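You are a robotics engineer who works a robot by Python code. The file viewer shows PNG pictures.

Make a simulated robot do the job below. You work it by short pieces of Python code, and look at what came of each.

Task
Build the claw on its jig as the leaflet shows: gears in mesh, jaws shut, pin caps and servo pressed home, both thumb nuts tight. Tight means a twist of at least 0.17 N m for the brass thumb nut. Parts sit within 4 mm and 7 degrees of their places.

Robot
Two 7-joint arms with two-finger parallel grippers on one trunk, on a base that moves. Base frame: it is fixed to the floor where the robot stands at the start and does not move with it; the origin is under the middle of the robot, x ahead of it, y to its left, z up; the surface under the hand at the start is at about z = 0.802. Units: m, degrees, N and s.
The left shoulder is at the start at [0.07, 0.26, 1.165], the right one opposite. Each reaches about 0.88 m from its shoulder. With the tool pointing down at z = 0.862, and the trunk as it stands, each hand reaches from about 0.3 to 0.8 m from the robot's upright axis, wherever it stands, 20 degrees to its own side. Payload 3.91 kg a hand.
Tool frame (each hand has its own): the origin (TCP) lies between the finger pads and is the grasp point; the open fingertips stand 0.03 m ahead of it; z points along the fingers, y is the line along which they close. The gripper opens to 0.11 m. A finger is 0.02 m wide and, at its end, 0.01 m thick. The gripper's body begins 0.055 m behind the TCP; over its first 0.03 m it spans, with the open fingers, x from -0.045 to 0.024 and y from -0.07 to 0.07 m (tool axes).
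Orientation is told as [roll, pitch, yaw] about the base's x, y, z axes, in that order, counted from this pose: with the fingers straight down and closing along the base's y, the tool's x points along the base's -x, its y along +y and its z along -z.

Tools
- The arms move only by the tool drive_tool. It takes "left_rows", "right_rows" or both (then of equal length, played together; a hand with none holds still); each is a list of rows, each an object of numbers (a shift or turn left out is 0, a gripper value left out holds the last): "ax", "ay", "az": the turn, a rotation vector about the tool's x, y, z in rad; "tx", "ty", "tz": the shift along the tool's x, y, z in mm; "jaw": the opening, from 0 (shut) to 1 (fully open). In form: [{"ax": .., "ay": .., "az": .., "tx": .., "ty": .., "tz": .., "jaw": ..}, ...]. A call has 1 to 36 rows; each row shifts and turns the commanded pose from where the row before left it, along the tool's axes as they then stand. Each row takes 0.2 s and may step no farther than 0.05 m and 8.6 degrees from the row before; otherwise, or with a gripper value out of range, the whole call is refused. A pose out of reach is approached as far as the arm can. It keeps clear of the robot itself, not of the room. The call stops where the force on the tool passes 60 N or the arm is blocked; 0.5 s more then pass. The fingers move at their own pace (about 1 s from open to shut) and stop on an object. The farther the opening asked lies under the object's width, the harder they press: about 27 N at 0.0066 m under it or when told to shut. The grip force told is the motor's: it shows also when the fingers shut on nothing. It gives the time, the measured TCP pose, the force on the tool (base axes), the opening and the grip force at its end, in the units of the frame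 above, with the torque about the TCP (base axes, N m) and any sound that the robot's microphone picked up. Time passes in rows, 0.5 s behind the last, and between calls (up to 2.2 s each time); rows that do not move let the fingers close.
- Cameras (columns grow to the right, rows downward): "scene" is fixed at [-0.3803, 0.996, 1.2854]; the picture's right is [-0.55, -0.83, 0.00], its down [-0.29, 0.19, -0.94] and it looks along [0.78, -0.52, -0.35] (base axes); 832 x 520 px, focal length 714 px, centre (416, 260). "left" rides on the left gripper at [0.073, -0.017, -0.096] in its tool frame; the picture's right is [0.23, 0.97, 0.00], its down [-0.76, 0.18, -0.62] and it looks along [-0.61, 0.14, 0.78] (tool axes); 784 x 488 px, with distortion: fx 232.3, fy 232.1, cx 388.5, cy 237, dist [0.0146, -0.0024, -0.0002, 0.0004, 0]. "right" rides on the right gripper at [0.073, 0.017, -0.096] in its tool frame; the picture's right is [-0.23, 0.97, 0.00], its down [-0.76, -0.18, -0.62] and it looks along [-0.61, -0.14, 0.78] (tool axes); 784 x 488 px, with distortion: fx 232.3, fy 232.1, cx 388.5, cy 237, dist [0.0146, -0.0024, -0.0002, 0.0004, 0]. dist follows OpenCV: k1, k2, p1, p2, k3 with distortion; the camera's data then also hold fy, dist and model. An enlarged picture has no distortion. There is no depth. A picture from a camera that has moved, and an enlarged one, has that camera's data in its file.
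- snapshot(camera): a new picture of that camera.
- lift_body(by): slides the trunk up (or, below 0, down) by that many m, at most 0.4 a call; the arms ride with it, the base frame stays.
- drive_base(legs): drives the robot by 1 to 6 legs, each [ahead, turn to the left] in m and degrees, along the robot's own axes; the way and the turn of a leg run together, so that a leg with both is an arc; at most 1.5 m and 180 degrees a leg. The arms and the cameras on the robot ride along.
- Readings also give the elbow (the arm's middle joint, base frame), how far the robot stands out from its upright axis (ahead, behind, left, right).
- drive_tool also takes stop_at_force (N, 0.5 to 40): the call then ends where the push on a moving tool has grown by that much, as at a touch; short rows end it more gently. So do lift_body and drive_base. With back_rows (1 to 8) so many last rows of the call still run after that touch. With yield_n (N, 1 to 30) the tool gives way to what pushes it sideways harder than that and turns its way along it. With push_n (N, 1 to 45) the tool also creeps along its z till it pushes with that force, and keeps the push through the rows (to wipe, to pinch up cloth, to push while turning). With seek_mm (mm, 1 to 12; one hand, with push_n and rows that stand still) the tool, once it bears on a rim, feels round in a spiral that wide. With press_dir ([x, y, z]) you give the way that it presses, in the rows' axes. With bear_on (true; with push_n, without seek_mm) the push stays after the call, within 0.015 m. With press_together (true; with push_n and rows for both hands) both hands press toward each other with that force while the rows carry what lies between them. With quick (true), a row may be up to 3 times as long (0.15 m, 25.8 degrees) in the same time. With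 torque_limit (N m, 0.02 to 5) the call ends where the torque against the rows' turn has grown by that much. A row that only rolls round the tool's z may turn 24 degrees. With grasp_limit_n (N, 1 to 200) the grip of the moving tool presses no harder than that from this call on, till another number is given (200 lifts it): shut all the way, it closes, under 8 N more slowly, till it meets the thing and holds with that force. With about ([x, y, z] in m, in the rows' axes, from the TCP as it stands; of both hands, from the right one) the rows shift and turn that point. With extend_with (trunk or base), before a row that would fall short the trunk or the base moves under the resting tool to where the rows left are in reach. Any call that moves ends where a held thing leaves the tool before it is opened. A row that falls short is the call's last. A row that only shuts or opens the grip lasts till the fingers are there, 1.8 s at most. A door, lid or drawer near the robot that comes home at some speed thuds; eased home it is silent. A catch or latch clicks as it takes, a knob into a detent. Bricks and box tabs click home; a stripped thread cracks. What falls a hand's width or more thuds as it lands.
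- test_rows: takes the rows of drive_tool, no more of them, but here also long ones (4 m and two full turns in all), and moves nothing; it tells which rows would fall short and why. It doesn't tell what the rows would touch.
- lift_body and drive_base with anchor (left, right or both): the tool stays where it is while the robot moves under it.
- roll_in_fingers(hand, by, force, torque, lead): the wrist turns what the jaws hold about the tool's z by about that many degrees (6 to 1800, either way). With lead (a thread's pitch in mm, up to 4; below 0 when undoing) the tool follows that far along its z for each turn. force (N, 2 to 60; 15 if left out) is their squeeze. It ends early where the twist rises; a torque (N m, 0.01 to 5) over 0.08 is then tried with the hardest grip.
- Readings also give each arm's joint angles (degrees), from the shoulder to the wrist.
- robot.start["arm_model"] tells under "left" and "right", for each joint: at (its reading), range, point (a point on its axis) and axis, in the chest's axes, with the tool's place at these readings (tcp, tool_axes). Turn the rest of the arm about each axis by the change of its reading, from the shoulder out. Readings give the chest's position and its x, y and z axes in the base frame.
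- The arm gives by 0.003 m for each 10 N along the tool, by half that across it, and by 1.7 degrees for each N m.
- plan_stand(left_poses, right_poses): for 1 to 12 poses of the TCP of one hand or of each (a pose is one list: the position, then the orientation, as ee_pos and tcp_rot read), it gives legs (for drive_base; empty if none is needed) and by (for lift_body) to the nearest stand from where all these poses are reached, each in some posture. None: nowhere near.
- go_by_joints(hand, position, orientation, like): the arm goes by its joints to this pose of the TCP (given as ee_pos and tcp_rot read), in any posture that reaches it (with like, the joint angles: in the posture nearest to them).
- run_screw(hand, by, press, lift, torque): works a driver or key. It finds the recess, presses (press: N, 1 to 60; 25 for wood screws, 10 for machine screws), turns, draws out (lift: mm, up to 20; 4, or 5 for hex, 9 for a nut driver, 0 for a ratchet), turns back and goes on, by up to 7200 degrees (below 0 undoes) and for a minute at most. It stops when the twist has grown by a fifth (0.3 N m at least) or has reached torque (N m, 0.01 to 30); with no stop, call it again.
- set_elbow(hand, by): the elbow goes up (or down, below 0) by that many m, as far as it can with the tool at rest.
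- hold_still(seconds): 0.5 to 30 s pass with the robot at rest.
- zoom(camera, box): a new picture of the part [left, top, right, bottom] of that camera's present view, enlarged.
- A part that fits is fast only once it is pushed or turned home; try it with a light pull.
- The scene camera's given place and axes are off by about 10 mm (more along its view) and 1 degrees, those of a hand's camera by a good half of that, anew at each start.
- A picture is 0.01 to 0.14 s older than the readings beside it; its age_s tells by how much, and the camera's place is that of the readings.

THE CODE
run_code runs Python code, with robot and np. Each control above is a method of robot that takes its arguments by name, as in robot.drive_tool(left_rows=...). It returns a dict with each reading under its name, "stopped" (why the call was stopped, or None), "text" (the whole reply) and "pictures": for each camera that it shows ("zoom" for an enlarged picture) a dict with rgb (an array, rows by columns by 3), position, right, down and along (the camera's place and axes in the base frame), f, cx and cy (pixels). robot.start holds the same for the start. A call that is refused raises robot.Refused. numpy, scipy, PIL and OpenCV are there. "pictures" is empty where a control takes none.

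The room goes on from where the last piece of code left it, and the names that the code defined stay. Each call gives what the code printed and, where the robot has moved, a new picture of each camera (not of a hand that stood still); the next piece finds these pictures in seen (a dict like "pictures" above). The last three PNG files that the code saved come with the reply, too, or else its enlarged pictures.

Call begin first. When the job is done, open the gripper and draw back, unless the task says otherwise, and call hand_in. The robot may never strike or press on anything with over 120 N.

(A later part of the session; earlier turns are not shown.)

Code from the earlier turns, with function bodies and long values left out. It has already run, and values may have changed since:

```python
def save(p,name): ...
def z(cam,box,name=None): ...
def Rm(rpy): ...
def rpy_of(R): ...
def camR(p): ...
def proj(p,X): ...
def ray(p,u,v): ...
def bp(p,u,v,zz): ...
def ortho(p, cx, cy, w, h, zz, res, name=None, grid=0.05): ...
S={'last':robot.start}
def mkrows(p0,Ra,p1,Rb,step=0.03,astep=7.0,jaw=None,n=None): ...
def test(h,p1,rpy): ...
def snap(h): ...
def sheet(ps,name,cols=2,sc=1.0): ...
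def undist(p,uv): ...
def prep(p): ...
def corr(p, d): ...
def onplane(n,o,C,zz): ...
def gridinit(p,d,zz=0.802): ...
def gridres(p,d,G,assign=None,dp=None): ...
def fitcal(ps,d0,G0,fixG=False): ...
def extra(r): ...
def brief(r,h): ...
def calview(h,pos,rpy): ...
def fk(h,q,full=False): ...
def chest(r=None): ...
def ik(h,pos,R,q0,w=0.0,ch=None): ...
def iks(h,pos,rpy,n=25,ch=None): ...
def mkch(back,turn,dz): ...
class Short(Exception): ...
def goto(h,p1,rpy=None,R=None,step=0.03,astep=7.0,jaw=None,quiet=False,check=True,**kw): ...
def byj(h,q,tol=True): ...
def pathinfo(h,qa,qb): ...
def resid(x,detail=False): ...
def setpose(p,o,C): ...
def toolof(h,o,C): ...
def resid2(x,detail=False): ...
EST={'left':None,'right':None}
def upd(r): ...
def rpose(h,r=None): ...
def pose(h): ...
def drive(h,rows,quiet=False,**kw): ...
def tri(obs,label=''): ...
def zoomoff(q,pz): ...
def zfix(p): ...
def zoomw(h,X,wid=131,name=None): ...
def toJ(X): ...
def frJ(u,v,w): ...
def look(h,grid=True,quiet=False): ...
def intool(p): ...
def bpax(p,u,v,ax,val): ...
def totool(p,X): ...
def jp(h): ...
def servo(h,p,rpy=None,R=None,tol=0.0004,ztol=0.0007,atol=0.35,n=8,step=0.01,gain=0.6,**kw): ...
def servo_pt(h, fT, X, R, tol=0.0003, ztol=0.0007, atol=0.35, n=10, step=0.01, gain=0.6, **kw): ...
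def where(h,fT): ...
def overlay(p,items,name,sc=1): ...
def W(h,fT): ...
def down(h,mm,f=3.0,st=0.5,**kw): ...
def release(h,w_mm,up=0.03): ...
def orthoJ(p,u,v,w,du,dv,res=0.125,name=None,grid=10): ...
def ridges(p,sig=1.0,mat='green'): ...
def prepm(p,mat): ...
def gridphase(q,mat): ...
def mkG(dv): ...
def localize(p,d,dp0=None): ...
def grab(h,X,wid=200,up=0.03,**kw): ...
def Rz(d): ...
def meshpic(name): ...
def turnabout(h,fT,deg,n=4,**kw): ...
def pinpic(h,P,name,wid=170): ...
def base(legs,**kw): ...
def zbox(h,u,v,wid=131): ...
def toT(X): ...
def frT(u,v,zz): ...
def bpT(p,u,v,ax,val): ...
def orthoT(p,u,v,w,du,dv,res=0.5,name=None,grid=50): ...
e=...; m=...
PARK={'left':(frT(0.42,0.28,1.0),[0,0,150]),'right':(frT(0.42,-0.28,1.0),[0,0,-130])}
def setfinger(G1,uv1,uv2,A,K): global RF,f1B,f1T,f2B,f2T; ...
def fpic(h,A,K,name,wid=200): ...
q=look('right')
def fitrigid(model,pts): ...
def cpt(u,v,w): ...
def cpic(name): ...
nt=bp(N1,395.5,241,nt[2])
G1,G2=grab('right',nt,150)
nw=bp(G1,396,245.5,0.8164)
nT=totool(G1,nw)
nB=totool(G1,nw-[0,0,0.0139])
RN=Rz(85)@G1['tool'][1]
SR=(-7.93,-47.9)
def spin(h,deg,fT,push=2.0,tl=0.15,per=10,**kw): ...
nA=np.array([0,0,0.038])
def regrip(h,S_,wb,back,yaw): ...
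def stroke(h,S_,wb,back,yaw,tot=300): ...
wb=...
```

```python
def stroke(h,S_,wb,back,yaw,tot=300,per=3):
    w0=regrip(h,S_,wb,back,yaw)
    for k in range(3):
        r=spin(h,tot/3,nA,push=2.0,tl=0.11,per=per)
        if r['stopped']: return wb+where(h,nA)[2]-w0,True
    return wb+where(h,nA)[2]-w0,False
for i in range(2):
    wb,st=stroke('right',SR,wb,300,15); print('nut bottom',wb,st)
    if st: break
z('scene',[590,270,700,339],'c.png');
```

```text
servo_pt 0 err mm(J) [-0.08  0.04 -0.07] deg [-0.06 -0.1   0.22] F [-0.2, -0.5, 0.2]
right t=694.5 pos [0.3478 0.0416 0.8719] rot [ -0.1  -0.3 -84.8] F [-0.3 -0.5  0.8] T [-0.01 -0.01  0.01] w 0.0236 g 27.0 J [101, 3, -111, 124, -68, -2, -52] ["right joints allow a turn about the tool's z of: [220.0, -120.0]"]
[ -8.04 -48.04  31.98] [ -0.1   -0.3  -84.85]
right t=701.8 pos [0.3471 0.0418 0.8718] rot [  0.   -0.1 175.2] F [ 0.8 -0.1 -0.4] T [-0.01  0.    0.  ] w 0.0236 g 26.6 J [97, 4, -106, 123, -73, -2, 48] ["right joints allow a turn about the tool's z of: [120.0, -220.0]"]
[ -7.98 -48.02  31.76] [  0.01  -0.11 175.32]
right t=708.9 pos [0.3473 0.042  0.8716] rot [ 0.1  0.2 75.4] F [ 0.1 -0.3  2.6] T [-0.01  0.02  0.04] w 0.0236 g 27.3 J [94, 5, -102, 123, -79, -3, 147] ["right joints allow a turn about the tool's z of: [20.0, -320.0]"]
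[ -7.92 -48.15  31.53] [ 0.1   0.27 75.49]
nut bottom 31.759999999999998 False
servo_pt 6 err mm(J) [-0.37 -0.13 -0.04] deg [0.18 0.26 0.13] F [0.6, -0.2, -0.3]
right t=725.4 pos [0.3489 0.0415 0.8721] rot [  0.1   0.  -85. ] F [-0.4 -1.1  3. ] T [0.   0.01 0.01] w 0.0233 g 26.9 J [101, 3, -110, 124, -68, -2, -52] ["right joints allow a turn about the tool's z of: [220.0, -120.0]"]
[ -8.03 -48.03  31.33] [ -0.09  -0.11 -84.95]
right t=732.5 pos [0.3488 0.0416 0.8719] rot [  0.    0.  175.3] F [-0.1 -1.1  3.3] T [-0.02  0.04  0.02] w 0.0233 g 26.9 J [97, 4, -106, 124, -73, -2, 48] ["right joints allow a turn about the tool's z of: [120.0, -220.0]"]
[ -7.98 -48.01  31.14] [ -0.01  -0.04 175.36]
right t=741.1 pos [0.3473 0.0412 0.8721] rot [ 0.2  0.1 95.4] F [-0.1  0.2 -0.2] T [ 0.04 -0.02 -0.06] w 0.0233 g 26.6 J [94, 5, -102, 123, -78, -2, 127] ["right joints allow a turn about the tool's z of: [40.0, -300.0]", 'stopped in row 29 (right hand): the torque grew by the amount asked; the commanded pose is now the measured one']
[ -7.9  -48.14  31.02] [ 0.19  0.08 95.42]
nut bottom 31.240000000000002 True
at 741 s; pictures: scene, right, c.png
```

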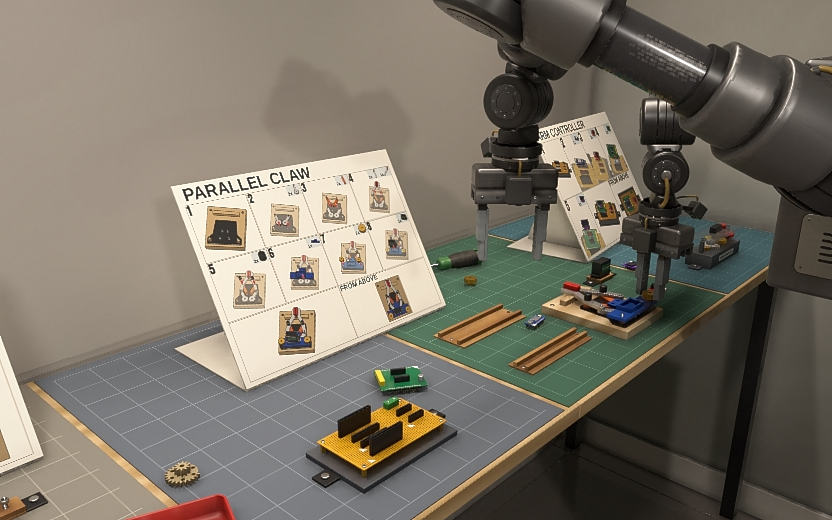

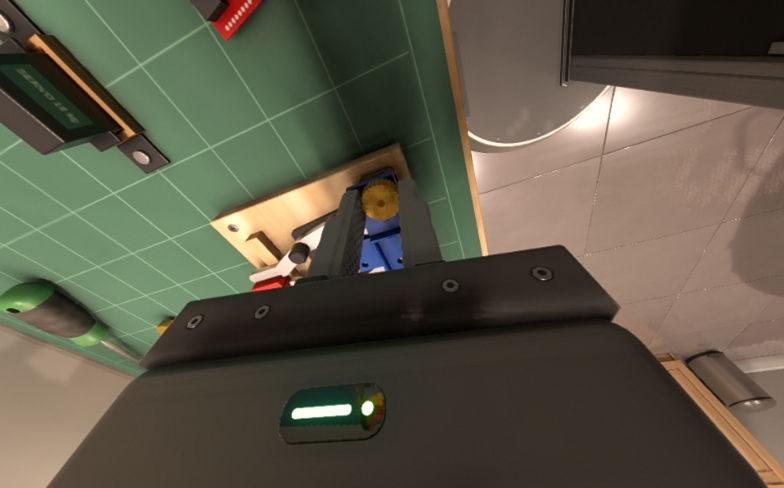

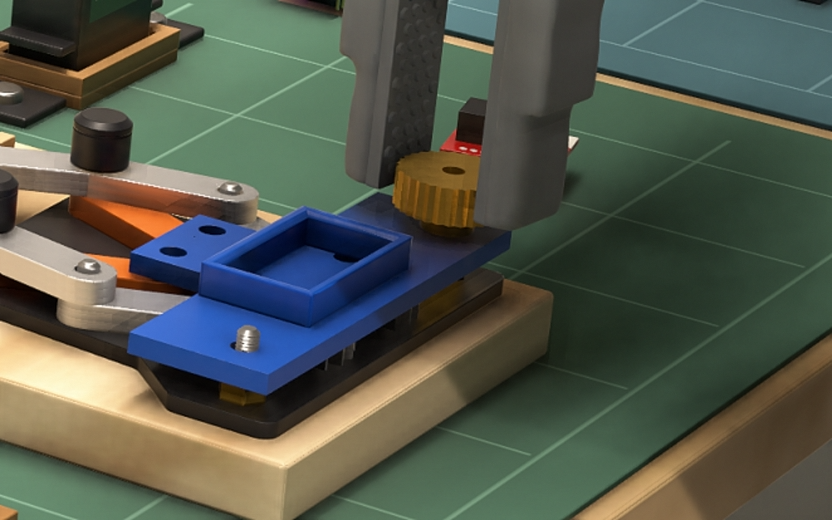

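```python
r=robot.hold_still(seconds=1.0)
print(r['text'])
print([k for k in r.keys()])
```

```text
clock: 742.1
left_ee_pos: [0.3363, 0.3722, 1.0008]
left_tcp_rot: [-0.4, 0.0, 150.0]
left_wrist_force: [0.2, 0.6, -0.5]
left_mean force: [-0.41, 0.02, 0.08]
left_torque: [-0.02, 0.01, 0.0]
left_width: 0.0659
left_finger_force: 0.1
left_joint angles: [124.1, 38.8, -118.5, 124.9, -70.7, 17.8, -52.6]
left_elbow: [0.1807, 0.5414, 1.3294]
right_ee_pos: [0.3473, 0.0412, 0.8721]
right_tcp_rot: [0.2, 0.1, 95.5]
right_wrist_force: [-0.6, 0.3, 0.1]
right_mean force: [-0.44, -0.1, 0.79]
right_torque: [-0.02, 0.02, -0.01]
right_width: 0.0233
right_finger_force: 26.4
right_joint angles: [94.5, 5.1, -102.2, 123.2, -77.6, -2.5, 126.9]
right_elbow: [0.4838, -0.1423, 1.1898]
trunk travel left (down, up): [-0.677, 0.263]
robot x, y, heading: [-0.0225, -0.0044, 14.7]
stands out: [0.532, 0.284, 0.554, 0.339]
chest position: [-0.0207, -0.0026, 1.1671]
chest axes: [[0.9655, 0.2603, -0.0001], [-0.2603, 0.9655, -0.0001], [0.0, 0.0001, 1.0]]
['stopped', 'text', 'clock', 'left_ee_pos', 'left_tcp_rot', 'left_wrist_force', 'left_mean force', 'left_torque', 'left_width', 'left_finger_force', 'left_joint angles', 'left_elbow', 'right_ee_pos', 'right_tcp_rot', 'right_wrist_force', 'right_mean force', 'right_torque', 'right_width', 'right_finger_force', 'right_joint angles', 'right_elbow', 'trunk travel left (down, up)', 'robot x, y, heading', 'stands out', 'chest position', 'chest axes', 'pictures']
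at 742 s; pictures: scene
```

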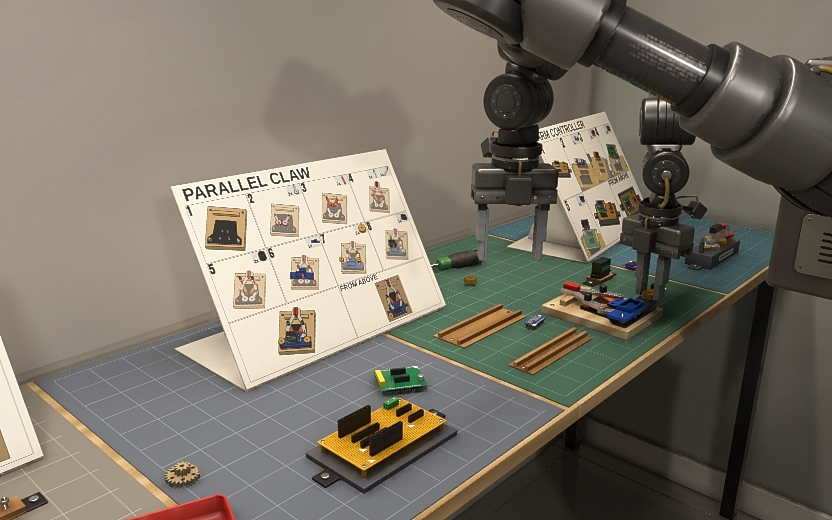

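```python
h='right'
look(h); print(where(h,nA))
a=zoomw(h,W(h,nA),260,'a.png')
b=z('scene',[560,250,700,338],'b.png')
```

```text
grid n 2343 rms 0.13 sd 0.02 tool [0.3479 0.0418 0.8715] [ 0.19  0.08 95.56] minus reading mm [ 0.65  0.58 -0.58]
[ -7.9  -48.14  31.02]
at 742 s; pictures: a.png, b.png
```

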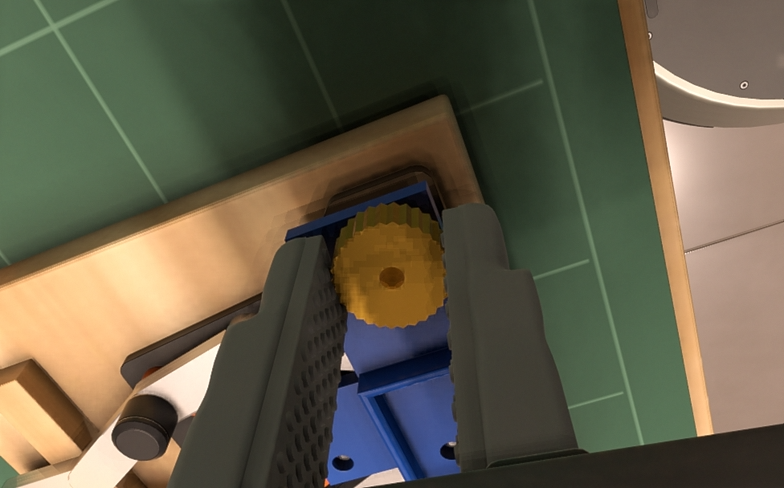

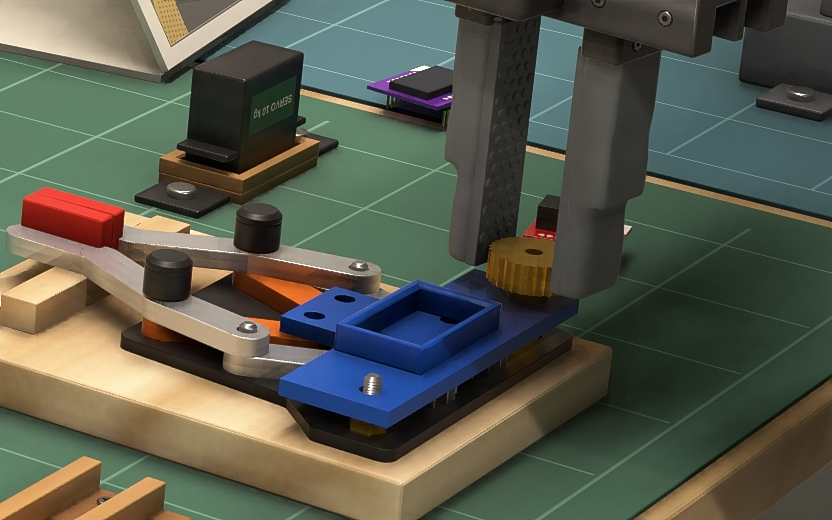

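```python
h='right'
w0=regrip(h,SR,31.1,90,185)
print('w0',w0, where(h,nA), rpy_of(EST[h][1]))
def tq(h,n=4):
    T=[]
    for i in range(n):
        r=upd(robot.hold_still(seconds=0.5)); T.append(r[h+'_torque'])
    return np.round(np.mean(T,0),3), r[h+'_mean force'], r[h+'_tcp_rot'][2]
print(tq(h))
for k in range(6):
    r=drive(h,[dict(az=float(np.radians(1.0)))]*4,about=[float(x) for x in nA],torque_limit=0.2,quiet=True)
    print(k,r['stopped'],r[h+'_torque'],r[h+'_tcp_rot'],r[h+'_wrist_force'],extra(r))
    if r['stopped'] or abs(r[h+'_torque'][2])>0.15: break
print(tq(h))
```

```text
servo_pt 5 err mm(J) [-0.08  0.25 -0.41] deg [ 0.02 -0.3   0.03] F [-1.1, -0.2, -0.3]
w0 30.59 [ -8.4  -47.97  30.59] [   0.0664   -0.0757 -174.9834]
(array([-0.04 ,  0.038, -0.012]), [-0.83, 0.07, 0.99], -175.0)
0 None [-0.04, 0.0, 0.21] [0.1, -0.3, -178.7] [-2.6, 0.4, -0.6] ["right joints allow a turn about the tool's z of: [130.0, -210.0]"]
(array([0.02 , 0.032, 0.048]), [-2.53, 0.82, -0.19], -179.1)
at 754 s; pictures: scene, right
```

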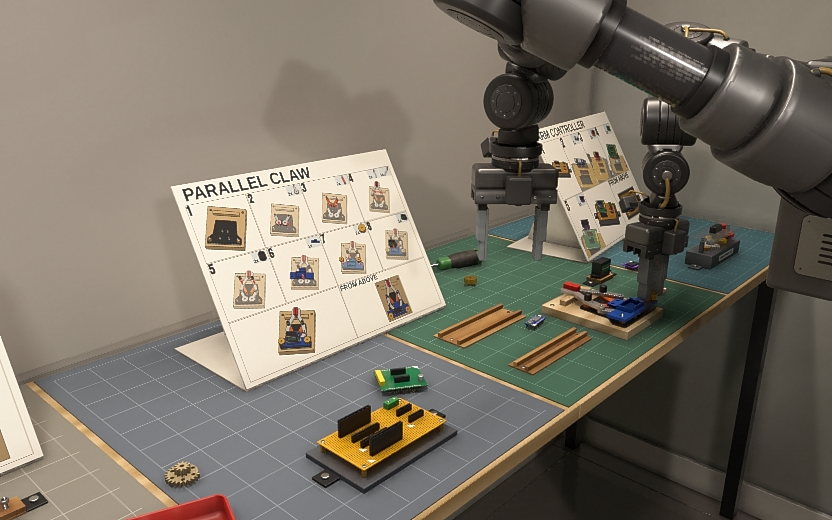

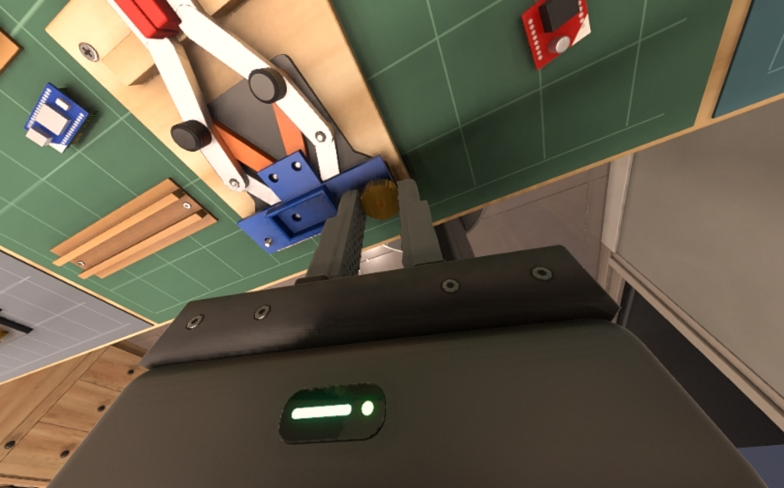

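```python
h='right'
look(h,quiet=True); a0=zoomw(h,W(h,nA+np.array([0,0,-0.013])),131,'a.png')
for k in range(4):
    r=drive(h,[dict(az=float(np.radians(1.0)))]*3,about=[float(x) for x in nA],torque_limit=0.25,quiet=True)
    print(k,r['stopped'],r[h+'_torque'],r[h+'_tcp_rot'],r[h+'_wrist_force'],extra(r))
    if r['stopped'] or abs(r[h+'_torque'][2])>0.24: break
print(r['text'][:600])
print(tq(h))
look(h,quiet=True); a1=zoomw(h,W(h,nA+np.array([0,0,-0.013])),131,'b.png'); print(where(h,nA),rpy_of(EST[h][1]))
```

```text
0 None [-0.02, 0.03, 0.18] [-0.1, -0.3, 178.4] [-2.5, 1.4, -0.2] ["right joints allow a turn about the tool's z of: [120.0, -220.0]"]
1 None [0.04, 0.04, 0.13] [-0.2, -0.4, 175.4] [-3.5, 1.4, 0.3] ["right joints allow a turn about the tool's z of: [120.0, -220.0]"]
2 None [0.0, 0.03, 0.17] [0.1, -0.2, 172.3] [-1.4, -0.2, -0.6] ["right joints allow a turn about the tool's z of: [120.0, -220.0]"]
3 None [0.07, 0.07, 0.12] [0.0, 0.2, 169.3] [-0.8, -0.8, 0.0] ["right joints allow a turn about the tool's z of: [120.0, -220.0]"]
clock: 756.8
left_ee_pos: [0.3363, 0.3721, 1.0009]
left_tcp_rot: [-0.4, 0.0, 150.0]
left_wrist_force: [0.3, -0.2, -0.2]
left_torque: [-0.02, 0.02, 0.03]
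left_width: 0.0659
left_finger_force: 0.1
left_joint angles: [124.3, 38.8, -118.4, 124.8, -70.8, 18.0, -52.6]
left_elbow: [0.1814, 0.5411, 1.3263]
right_ee_pos: [0.3454, 0.0426, 0.8705]
right_tcp_rot: [0.0, 0.2, 169.3]
right_wrist_force: [-0.8, -0.8, 0.0]
right_torque: [0.07, 0.07, 0.12]
right_width: 0.0237
right_finger_force: 27.1
right_joint angles: [101.0, 3.2, -110.2, 123.9, -67.8, -1.5, 54.2]
right_elbow: [0.4758, -0.1297, 1.2264]
right j
(array([0.045, 0.007, 0.053]), [-0.18, -1.02, 0.03], 169.1)
[ -8.28 -47.88  30.57] [  0.0511   0.095  169.1332]
at 759 s; pictures: scene, right, a.png, b.png
```

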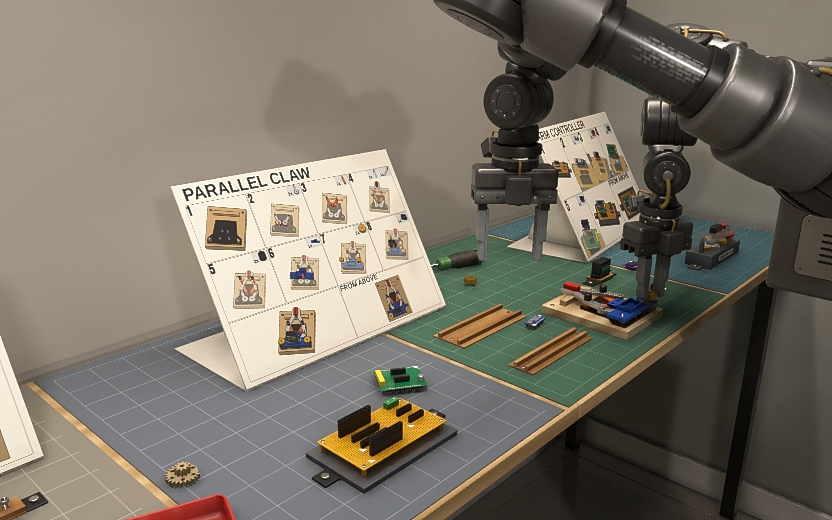

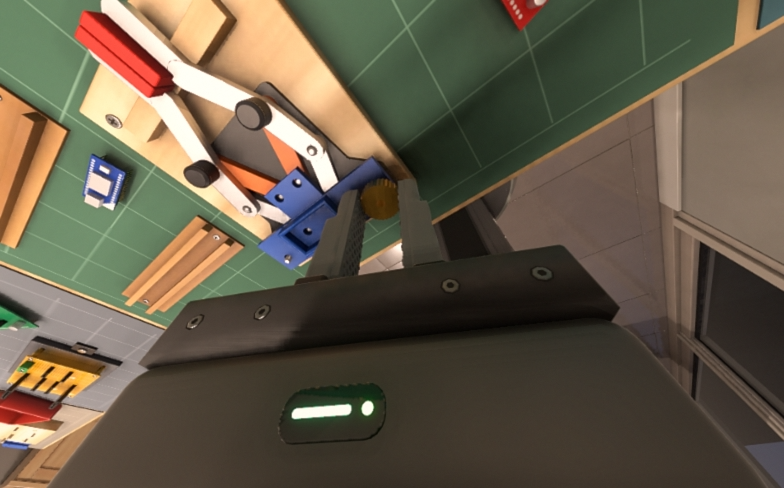

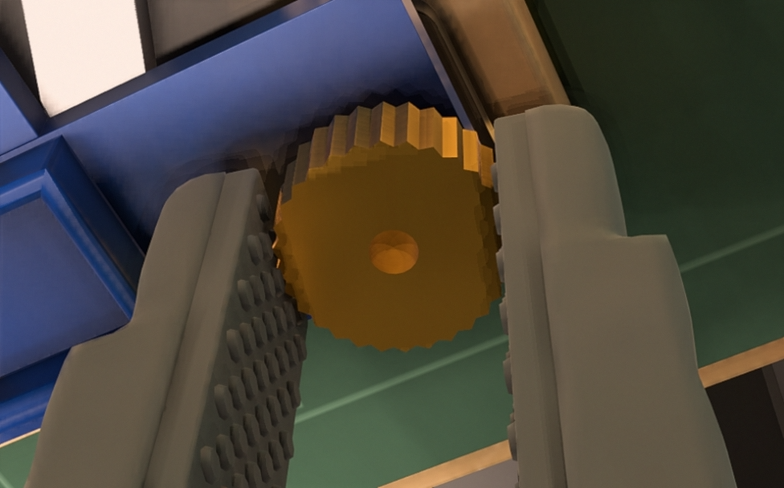

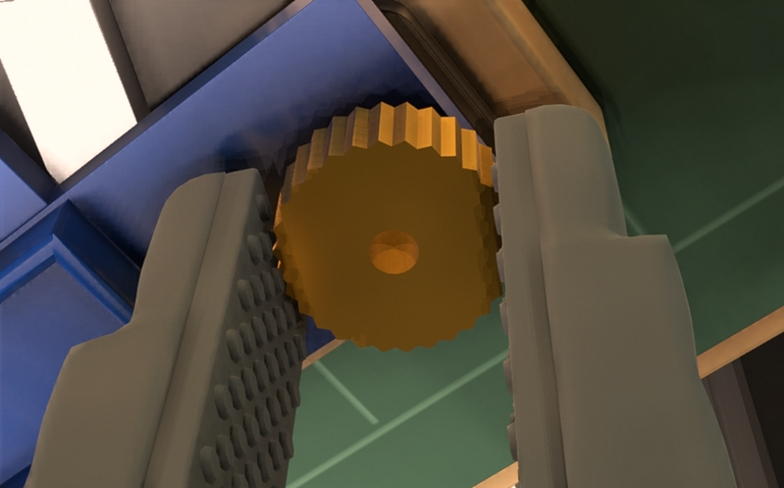

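```python
h='right'
r=drive(h,[dict(az=float(np.radians(1.0)))]*6,about=[float(x) for x in nA],torque_limit=0.25,quiet=True)
print(r['stopped'],r[h+'_torque'],r[h+'_tcp_rot'],r[h+'_wrist_force'],extra(r))
look(h,quiet=True); a2=zoomw(h,W(h,nA+np.array([0,0,-0.013])),131,'c.png'); print(where(h,nA),rpy_of(EST[h][1]))
from PIL import Image
ims=[Image.fromarray(x['rgb'][80:380,250:530]).resize((560,600),Image.LANCZOS) for x in (a0,a1,a2)]
o=Image.new('RGB',(1680,600))
for i,im in enumerate(ims): o.paste(im,(560*i,0))
o.save('a.png')
```

```text
None [0.05, -0.02, 0.16] [0.0, 0.2, 163.2] [-0.2, -0.9, 0.2] ["right joints allow a turn about the tool's z of: [110.0, -230.0]"]
[ -8.28 -47.87  30.55] [  0.0218   0.0863 163.2952]
at 761 s; pictures: scene, right, c.png, a.png
```

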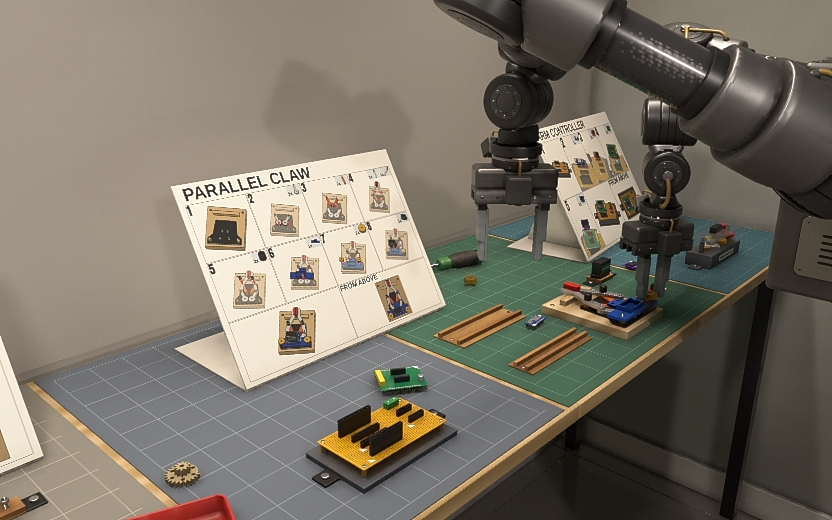

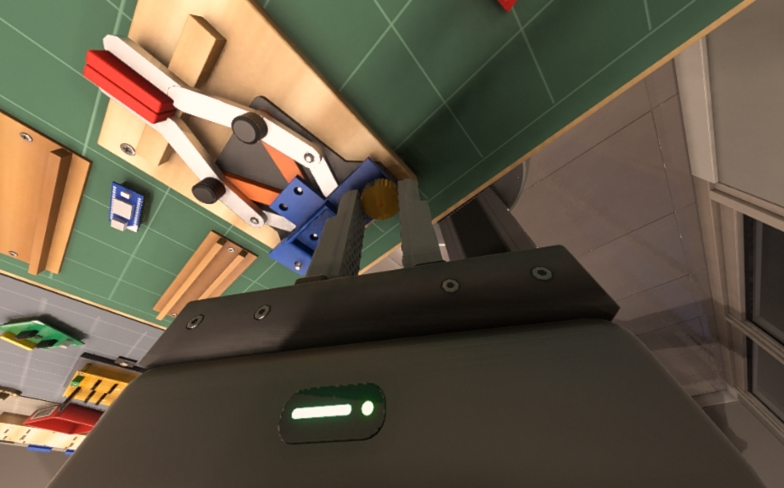

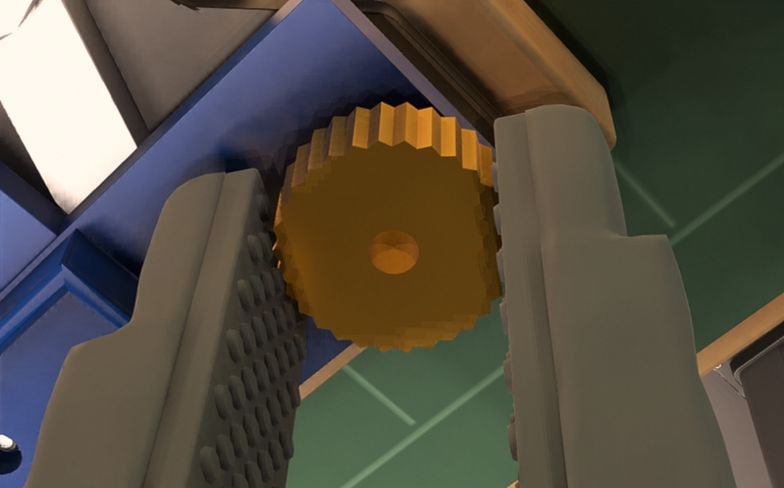

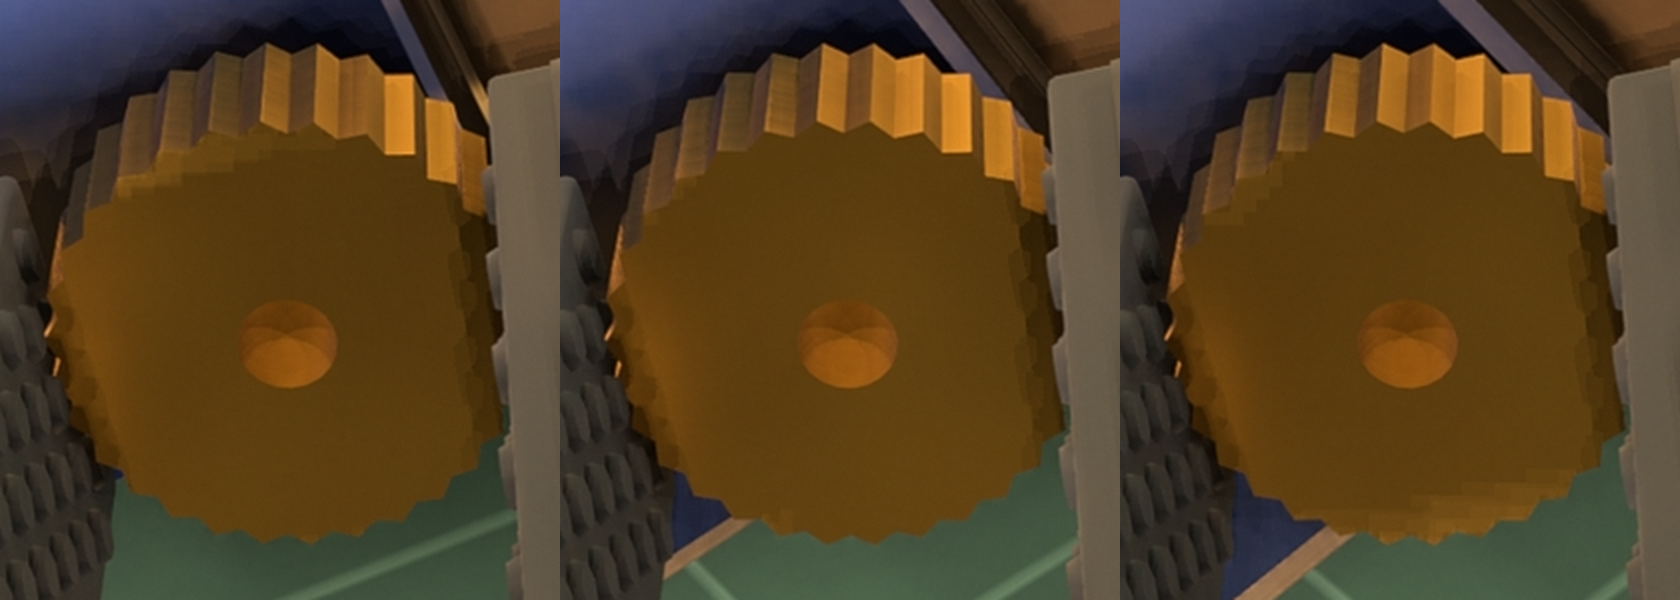

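```python
h='right'
for k in range(6):
    r=drive(h,[dict(az=float(np.radians(1.0)))]*6,about=[float(x) for x in nA],torque_limit=0.22,quiet=True)
    print(k,r['stopped'],r[h+'_torque'],r[h+'_tcp_rot'],r[h+'_wrist_force'],extra(r))
    if r['stopped'] or abs(r[h+'_torque'][2])>0.24: break
look(h,quiet=True); a3=zoomw(h,W(h,nA+np.array([0,0,-0.013])),131,'c.png'); print(where(h,nA),rpy_of(EST[h][1]))
```

```text
0 None [0.02, 0.0, 0.2] [-0.1, -0.1, 157.3] [-1.2, 2.5, 0.5] ["right joints allow a turn about the tool's z of: [100.0, -240.0]"]
1 None [-0.05, 0.09, 0.14] [-0.1, -0.2, 151.3] [-0.7, 0.3, 0.4] ["right joints allow a turn about the tool's z of: [100.0, -240.0]"]
2 None [0.02, -0.07, 0.2] [-0.1, -0.2, 145.2] [-1.1, -0.4, 0.4] ["right joints allow a turn about the tool's z of: [90.0, -250.0]"]
3 None [0.03, 0.02, 0.22] [0.2, -0.4, 139.3] [-2.0, 0.6, 0.6] ["right joints allow a turn about the tool's z of: [90.0, -250.0]"]
4 None [0.0, 0.04, 0.25] [0.2, -0.1, 133.8] [-2.8, -0.8, 0.5] ["right joints allow a turn about the tool's z of: [80.0, -260.0]"]
[ -8.11 -47.88  30.48] [  0.2238  -0.0943 133.8817]
at 768 s; pictures: scene, right, c.png
```

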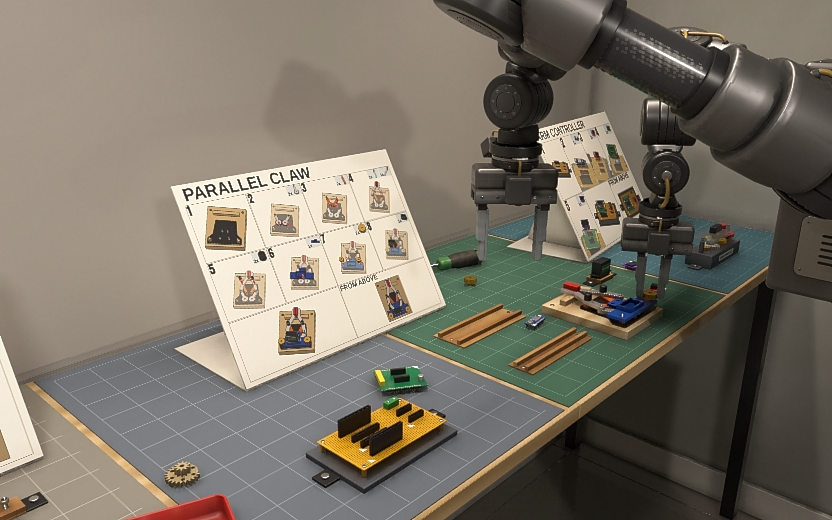

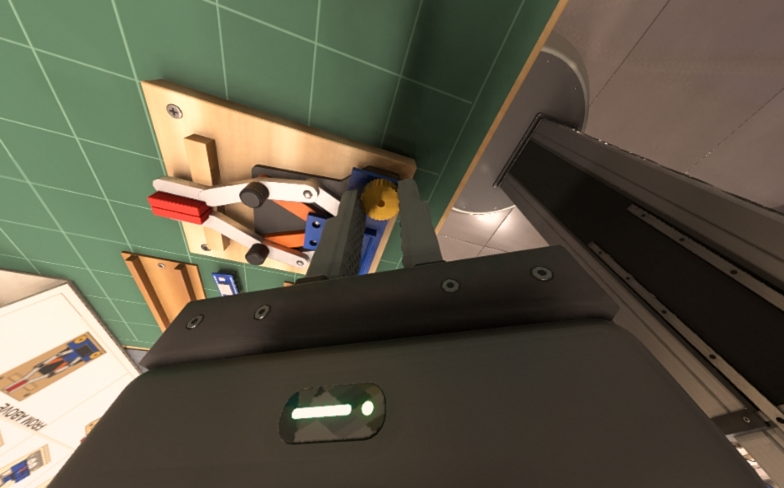

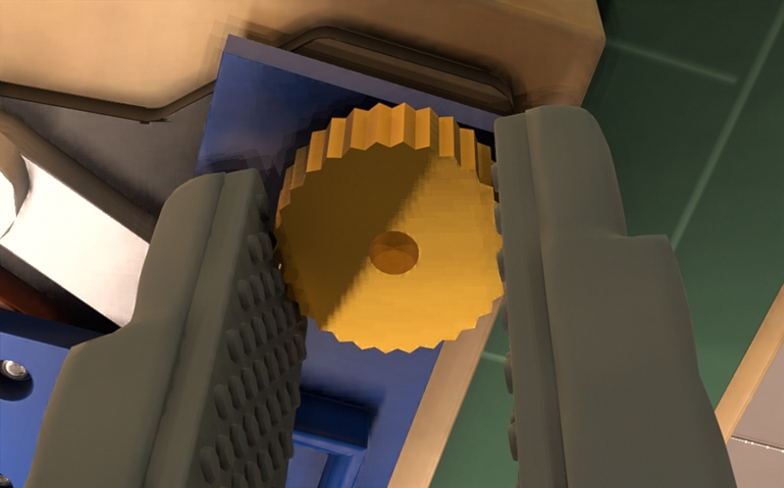

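```python
h='right'
for k in range(3):
    r=drive(h,[dict(az=float(np.radians(1.0)))]*3,about=[float(x) for x in nA],torque_limit=0.25,quiet=True)
    print(k,r['stopped'],r[h+'_torque'],r[h+'_tcp_rot'],r[h+'_wrist_force'],extra(r))
    if r['stopped'] or abs(r[h+'_torque'][2])>0.28: break
look(h,quiet=True); a3=zoomw(h,W(h,nA+np.array([0,0,-0.013])),131,'c.png'); print(where(h,nA),rpy_of(EST[h][1]))
```

```text
0 None [0.05, -0.01, 0.2] [0.1, -0.1, 130.5] [0.4, 0.2, 0.7] ["right joints allow a turn about the tool's z of: [80.0, -260.0]"]
1 None [0.04, -0.01, 0.22] [0.0, -0.3, 127.3] [-1.4, 2.2, 0.9] ["right joints allow a turn about the tool's z of: [70.0, -270.0]"]
2 None [0.06, 0.05, 0.22] [-0.1, -0.1, 124.4] [0.8, 2.2, 0.5] ["right joints allow a turn about the tool's z of: [70.0, -270.0]"]
[ -8.02 -47.88  30.44] [ -0.0749  -0.0563 124.3932]
at 771 s; pictures: scene, right, c.png
```

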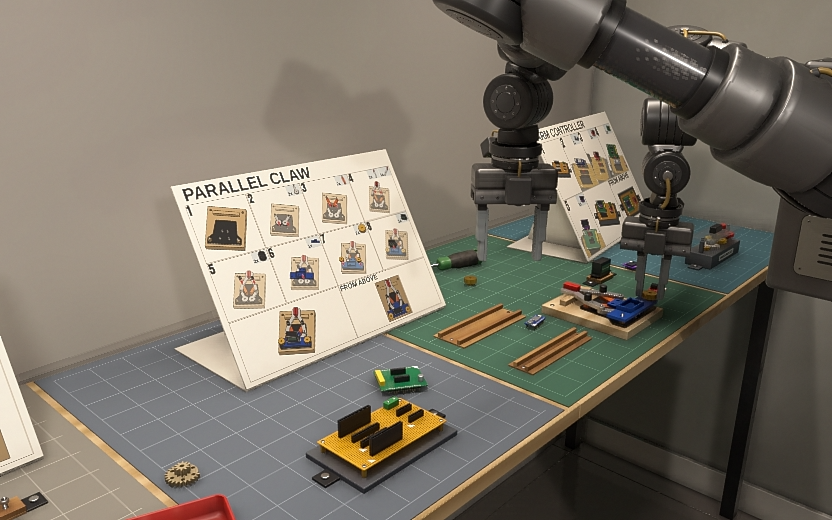

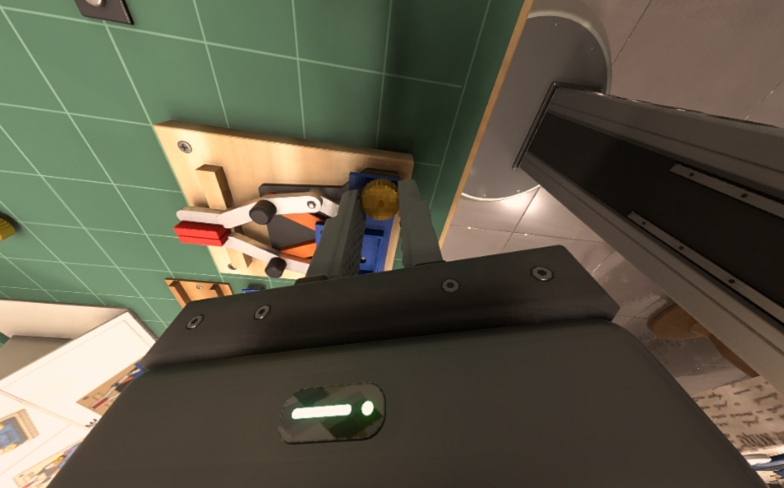

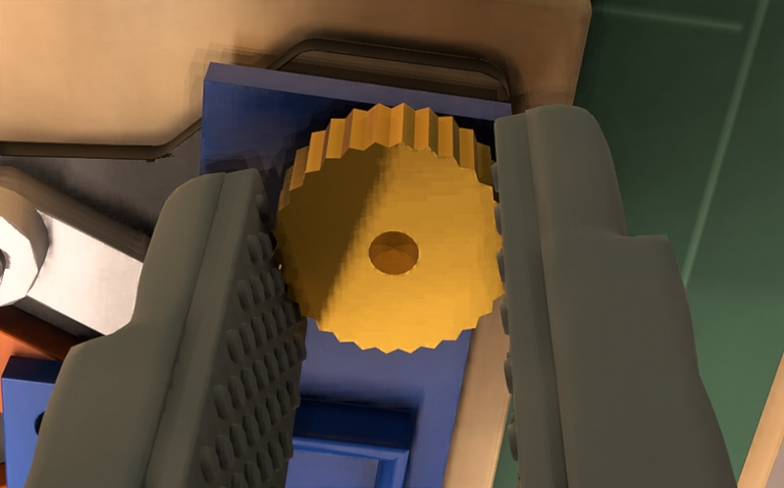

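```python
h='right'
for k in range(3):
    r=drive(h,[dict(az=float(np.radians(1.0)))]*5,about=[float(x) for x in nA],torque_limit=0.27,quiet=True)
    print(k,r['stopped'],r[h+'_torque'],r[h+'_tcp_rot'],r[h+'_wrist_force'],extra(r))
    if r['stopped'] or abs(r[h+'_torque'][2])>0.28: break
robot.hold_still(seconds=1.0)
release(h,36,0.05)
look(h); a=zoomw(h,frJ(-5,0,32),260,'a.png')
b=z('scene',[570,265,680,334],'b.png')
```

```text
0 None [0.04, 0.0, 0.25] [0.1, -0.4, 119.6] [-0.3, 3.1, 0.0] ["right joints allow a turn about the tool's z of: [70.0, -270.0]"]
1 None [0.06, 0.0, 0.22] [0.0, -0.2, 114.6] [1.3, 2.0, -0.2] ["right joints allow a turn about the tool's z of: [60.0, -280.0]"]
2 None [0.1, -0.03, 0.12] [0.0, -0.2, 109.1] [1.7, 2.8, 0.1] ["right joints allow a turn about the tool's z of: [60.0, -280.0]"]
right t=779.7 pos [0.3468 0.0422 0.9211] rot [  0.1  -0.1 109. ] F [0.  0.  0.7] T [0.02 0.03 0.  ] w 0.0357 g 0.1 J [106, 5, -104, 126, -71, 5, 116] ["right joints allow a turn about the tool's z of: [50.0, -290.0]"]
grid n 2844 rms 0.15 sd 0.02 tool [0.3475 0.0413 0.9208] [  0.08  -0.14 109.  ] minus reading mm [ 0.75 -0.91 -0.26]
at 780 s; pictures: scene, right, a.png, b.png
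```

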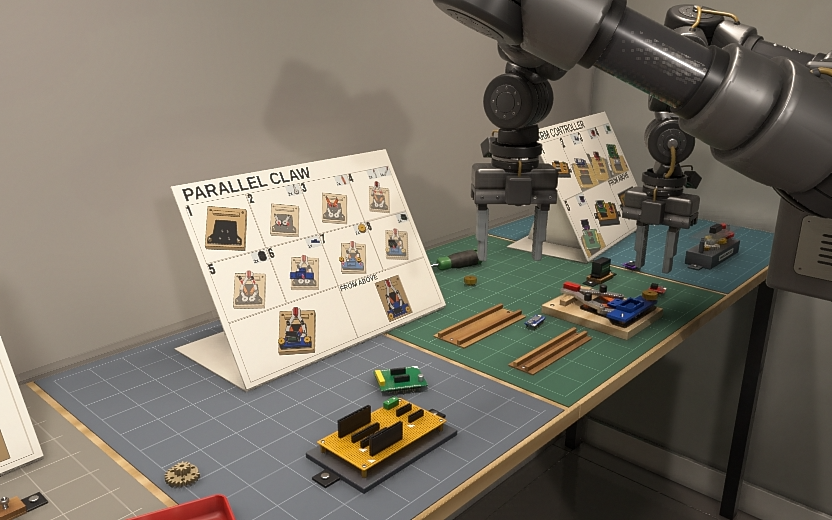

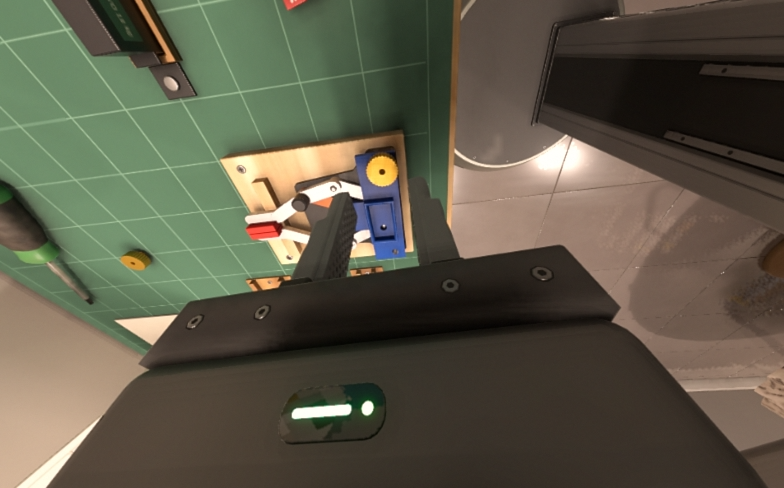

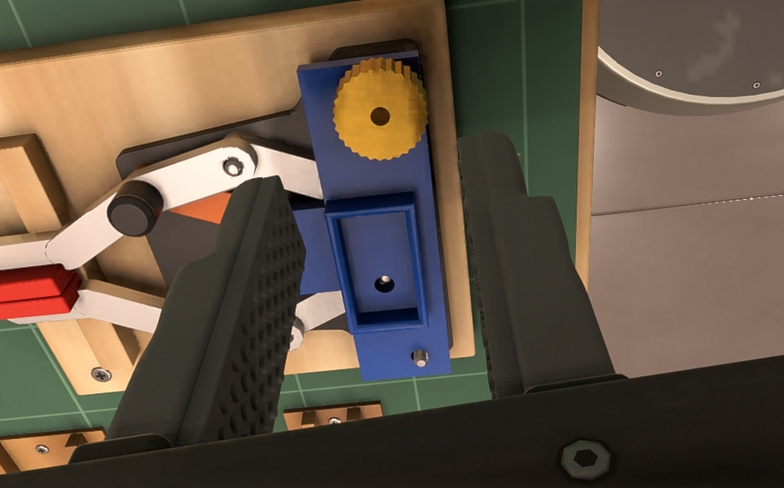

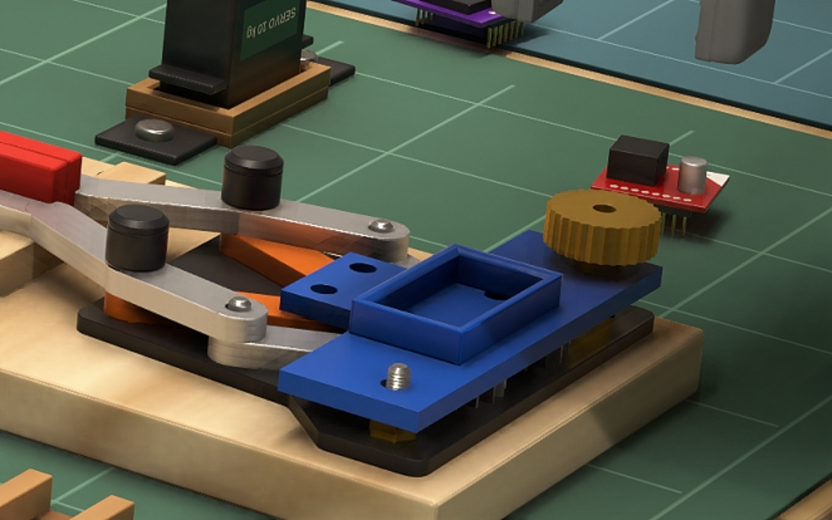

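```python
print(PARK)
h='right'
tp,tR=pose(h)
goto(h,tp+[0,0,0.07],R=tR,step=0.02)
print(S['last']['right_joint angles'])
```

```text
{'left': (array([0.3385, 0.3745, 1.    ]), [0, 0, 150]), 'right': (array([ 0.4759, -0.1684,  1.    ]), [0, 0, -130])}
right t=781.0 pos [0.3476 0.0421 0.9888] rot [  0.   -0.1 109. ] F [ 0.   0.6 -0.2] T [ 0.    0.   -0.02] w 0.0357 g 0.0 J [116, 7, -101, 127, -68, 16, 117] ["right joints allow a turn about the tool's z of: [50.0, -290.0]"]
[116.1, 6.8, -101.0, 127.3, -67.8, 15.9, 117.2]
at 781 s; pictures: scene, right
```

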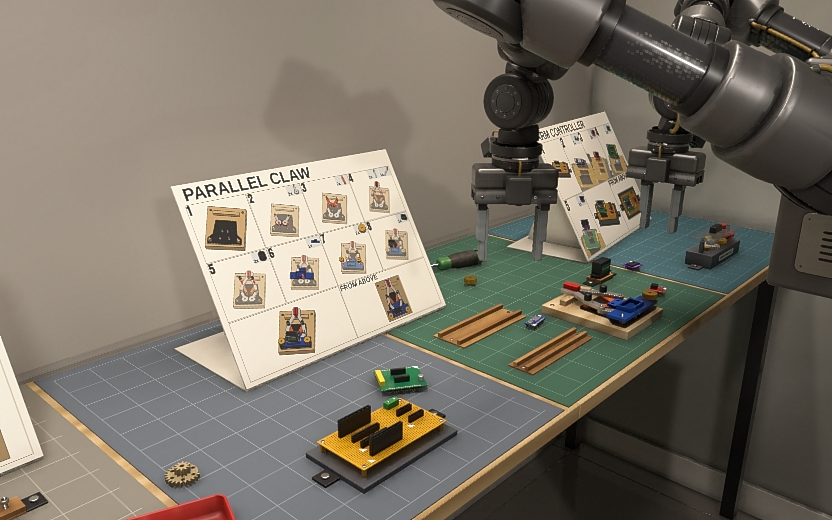

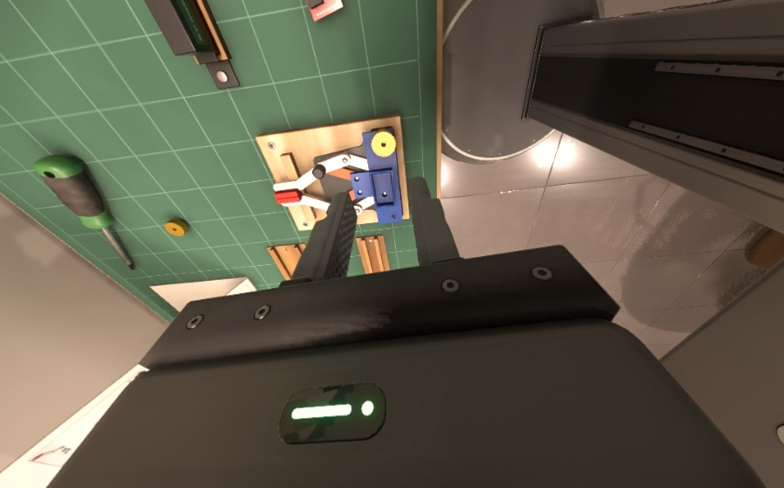

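```python
goto('right',PARK['right'][0],rpy=PARK['right'][1],step=0.03,astep=8,jaw=0.6)
XA=np.array([0.64,0.21,0.8415])
qL=np.array(S['last']['left_joint angles']); qR=np.array(S['last']['right_joint angles'])
for turn in (14.6,7,0,-5):
  for dz in (0,-0.05):
    for yaw in (330,14):
        ch=mkch(0.0225,turn,dz)
        q,e,m=ik('left',XA,Rm([0,0,yaw]),np.array([105,10,-117,115,-62,5,140 if yaw>180 else -140.]),1.0,ch)
        q2,e2,m2=ik('left',frJ(*SL,70),Rm([0,0,yaw]),np.array([105,10,-117,115,-62,5,140 if yaw>180 else -140.]),1.0,ch)
        print(turn,dz,yaw,np.round(q),round(e,1),round(m),'| jig',np.round(q2),round(e2,1),round(m2))
q,e,m=ik('right',XA,Rm([0,0,14]),np.array([105,10,-117,115,-62,5,-140.]),1.0); print('right',np.round(q),e,m)
q,e,m=ik('right',frJ(*SL,70),Rm([0,0,14]),np.array([105,10,-117,115,-62,5,-140.]),1.0); print('right',np.round(q),e,m)
```

```text
right t=784.8 pos [ 0.475  -0.1692  1.0003] rot [  -0.1    0.  -130.1] F [ 0.4  0.2 -0.1] T [ 0.   -0.03  0.  ] w 0.0656 g 0.1 J [125, 42, -120, 126, -71, 18, -44] ["right joints allow a turn about the tool's z of: [210.0, -120.0]"]
Traceback (most recent call last):
  File "code125", line 9, in <module>
    q2,e2,m2=ik('left',frJ(*SL,70),Rm([0,0,yaw]),np.array([105,10,-117,115,-62,5,140 if yaw>180 else -140.]),1.0,ch)
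                            ^^
NameError: name 'SL' is not defined
at 785 s; pictures: scene, right
```

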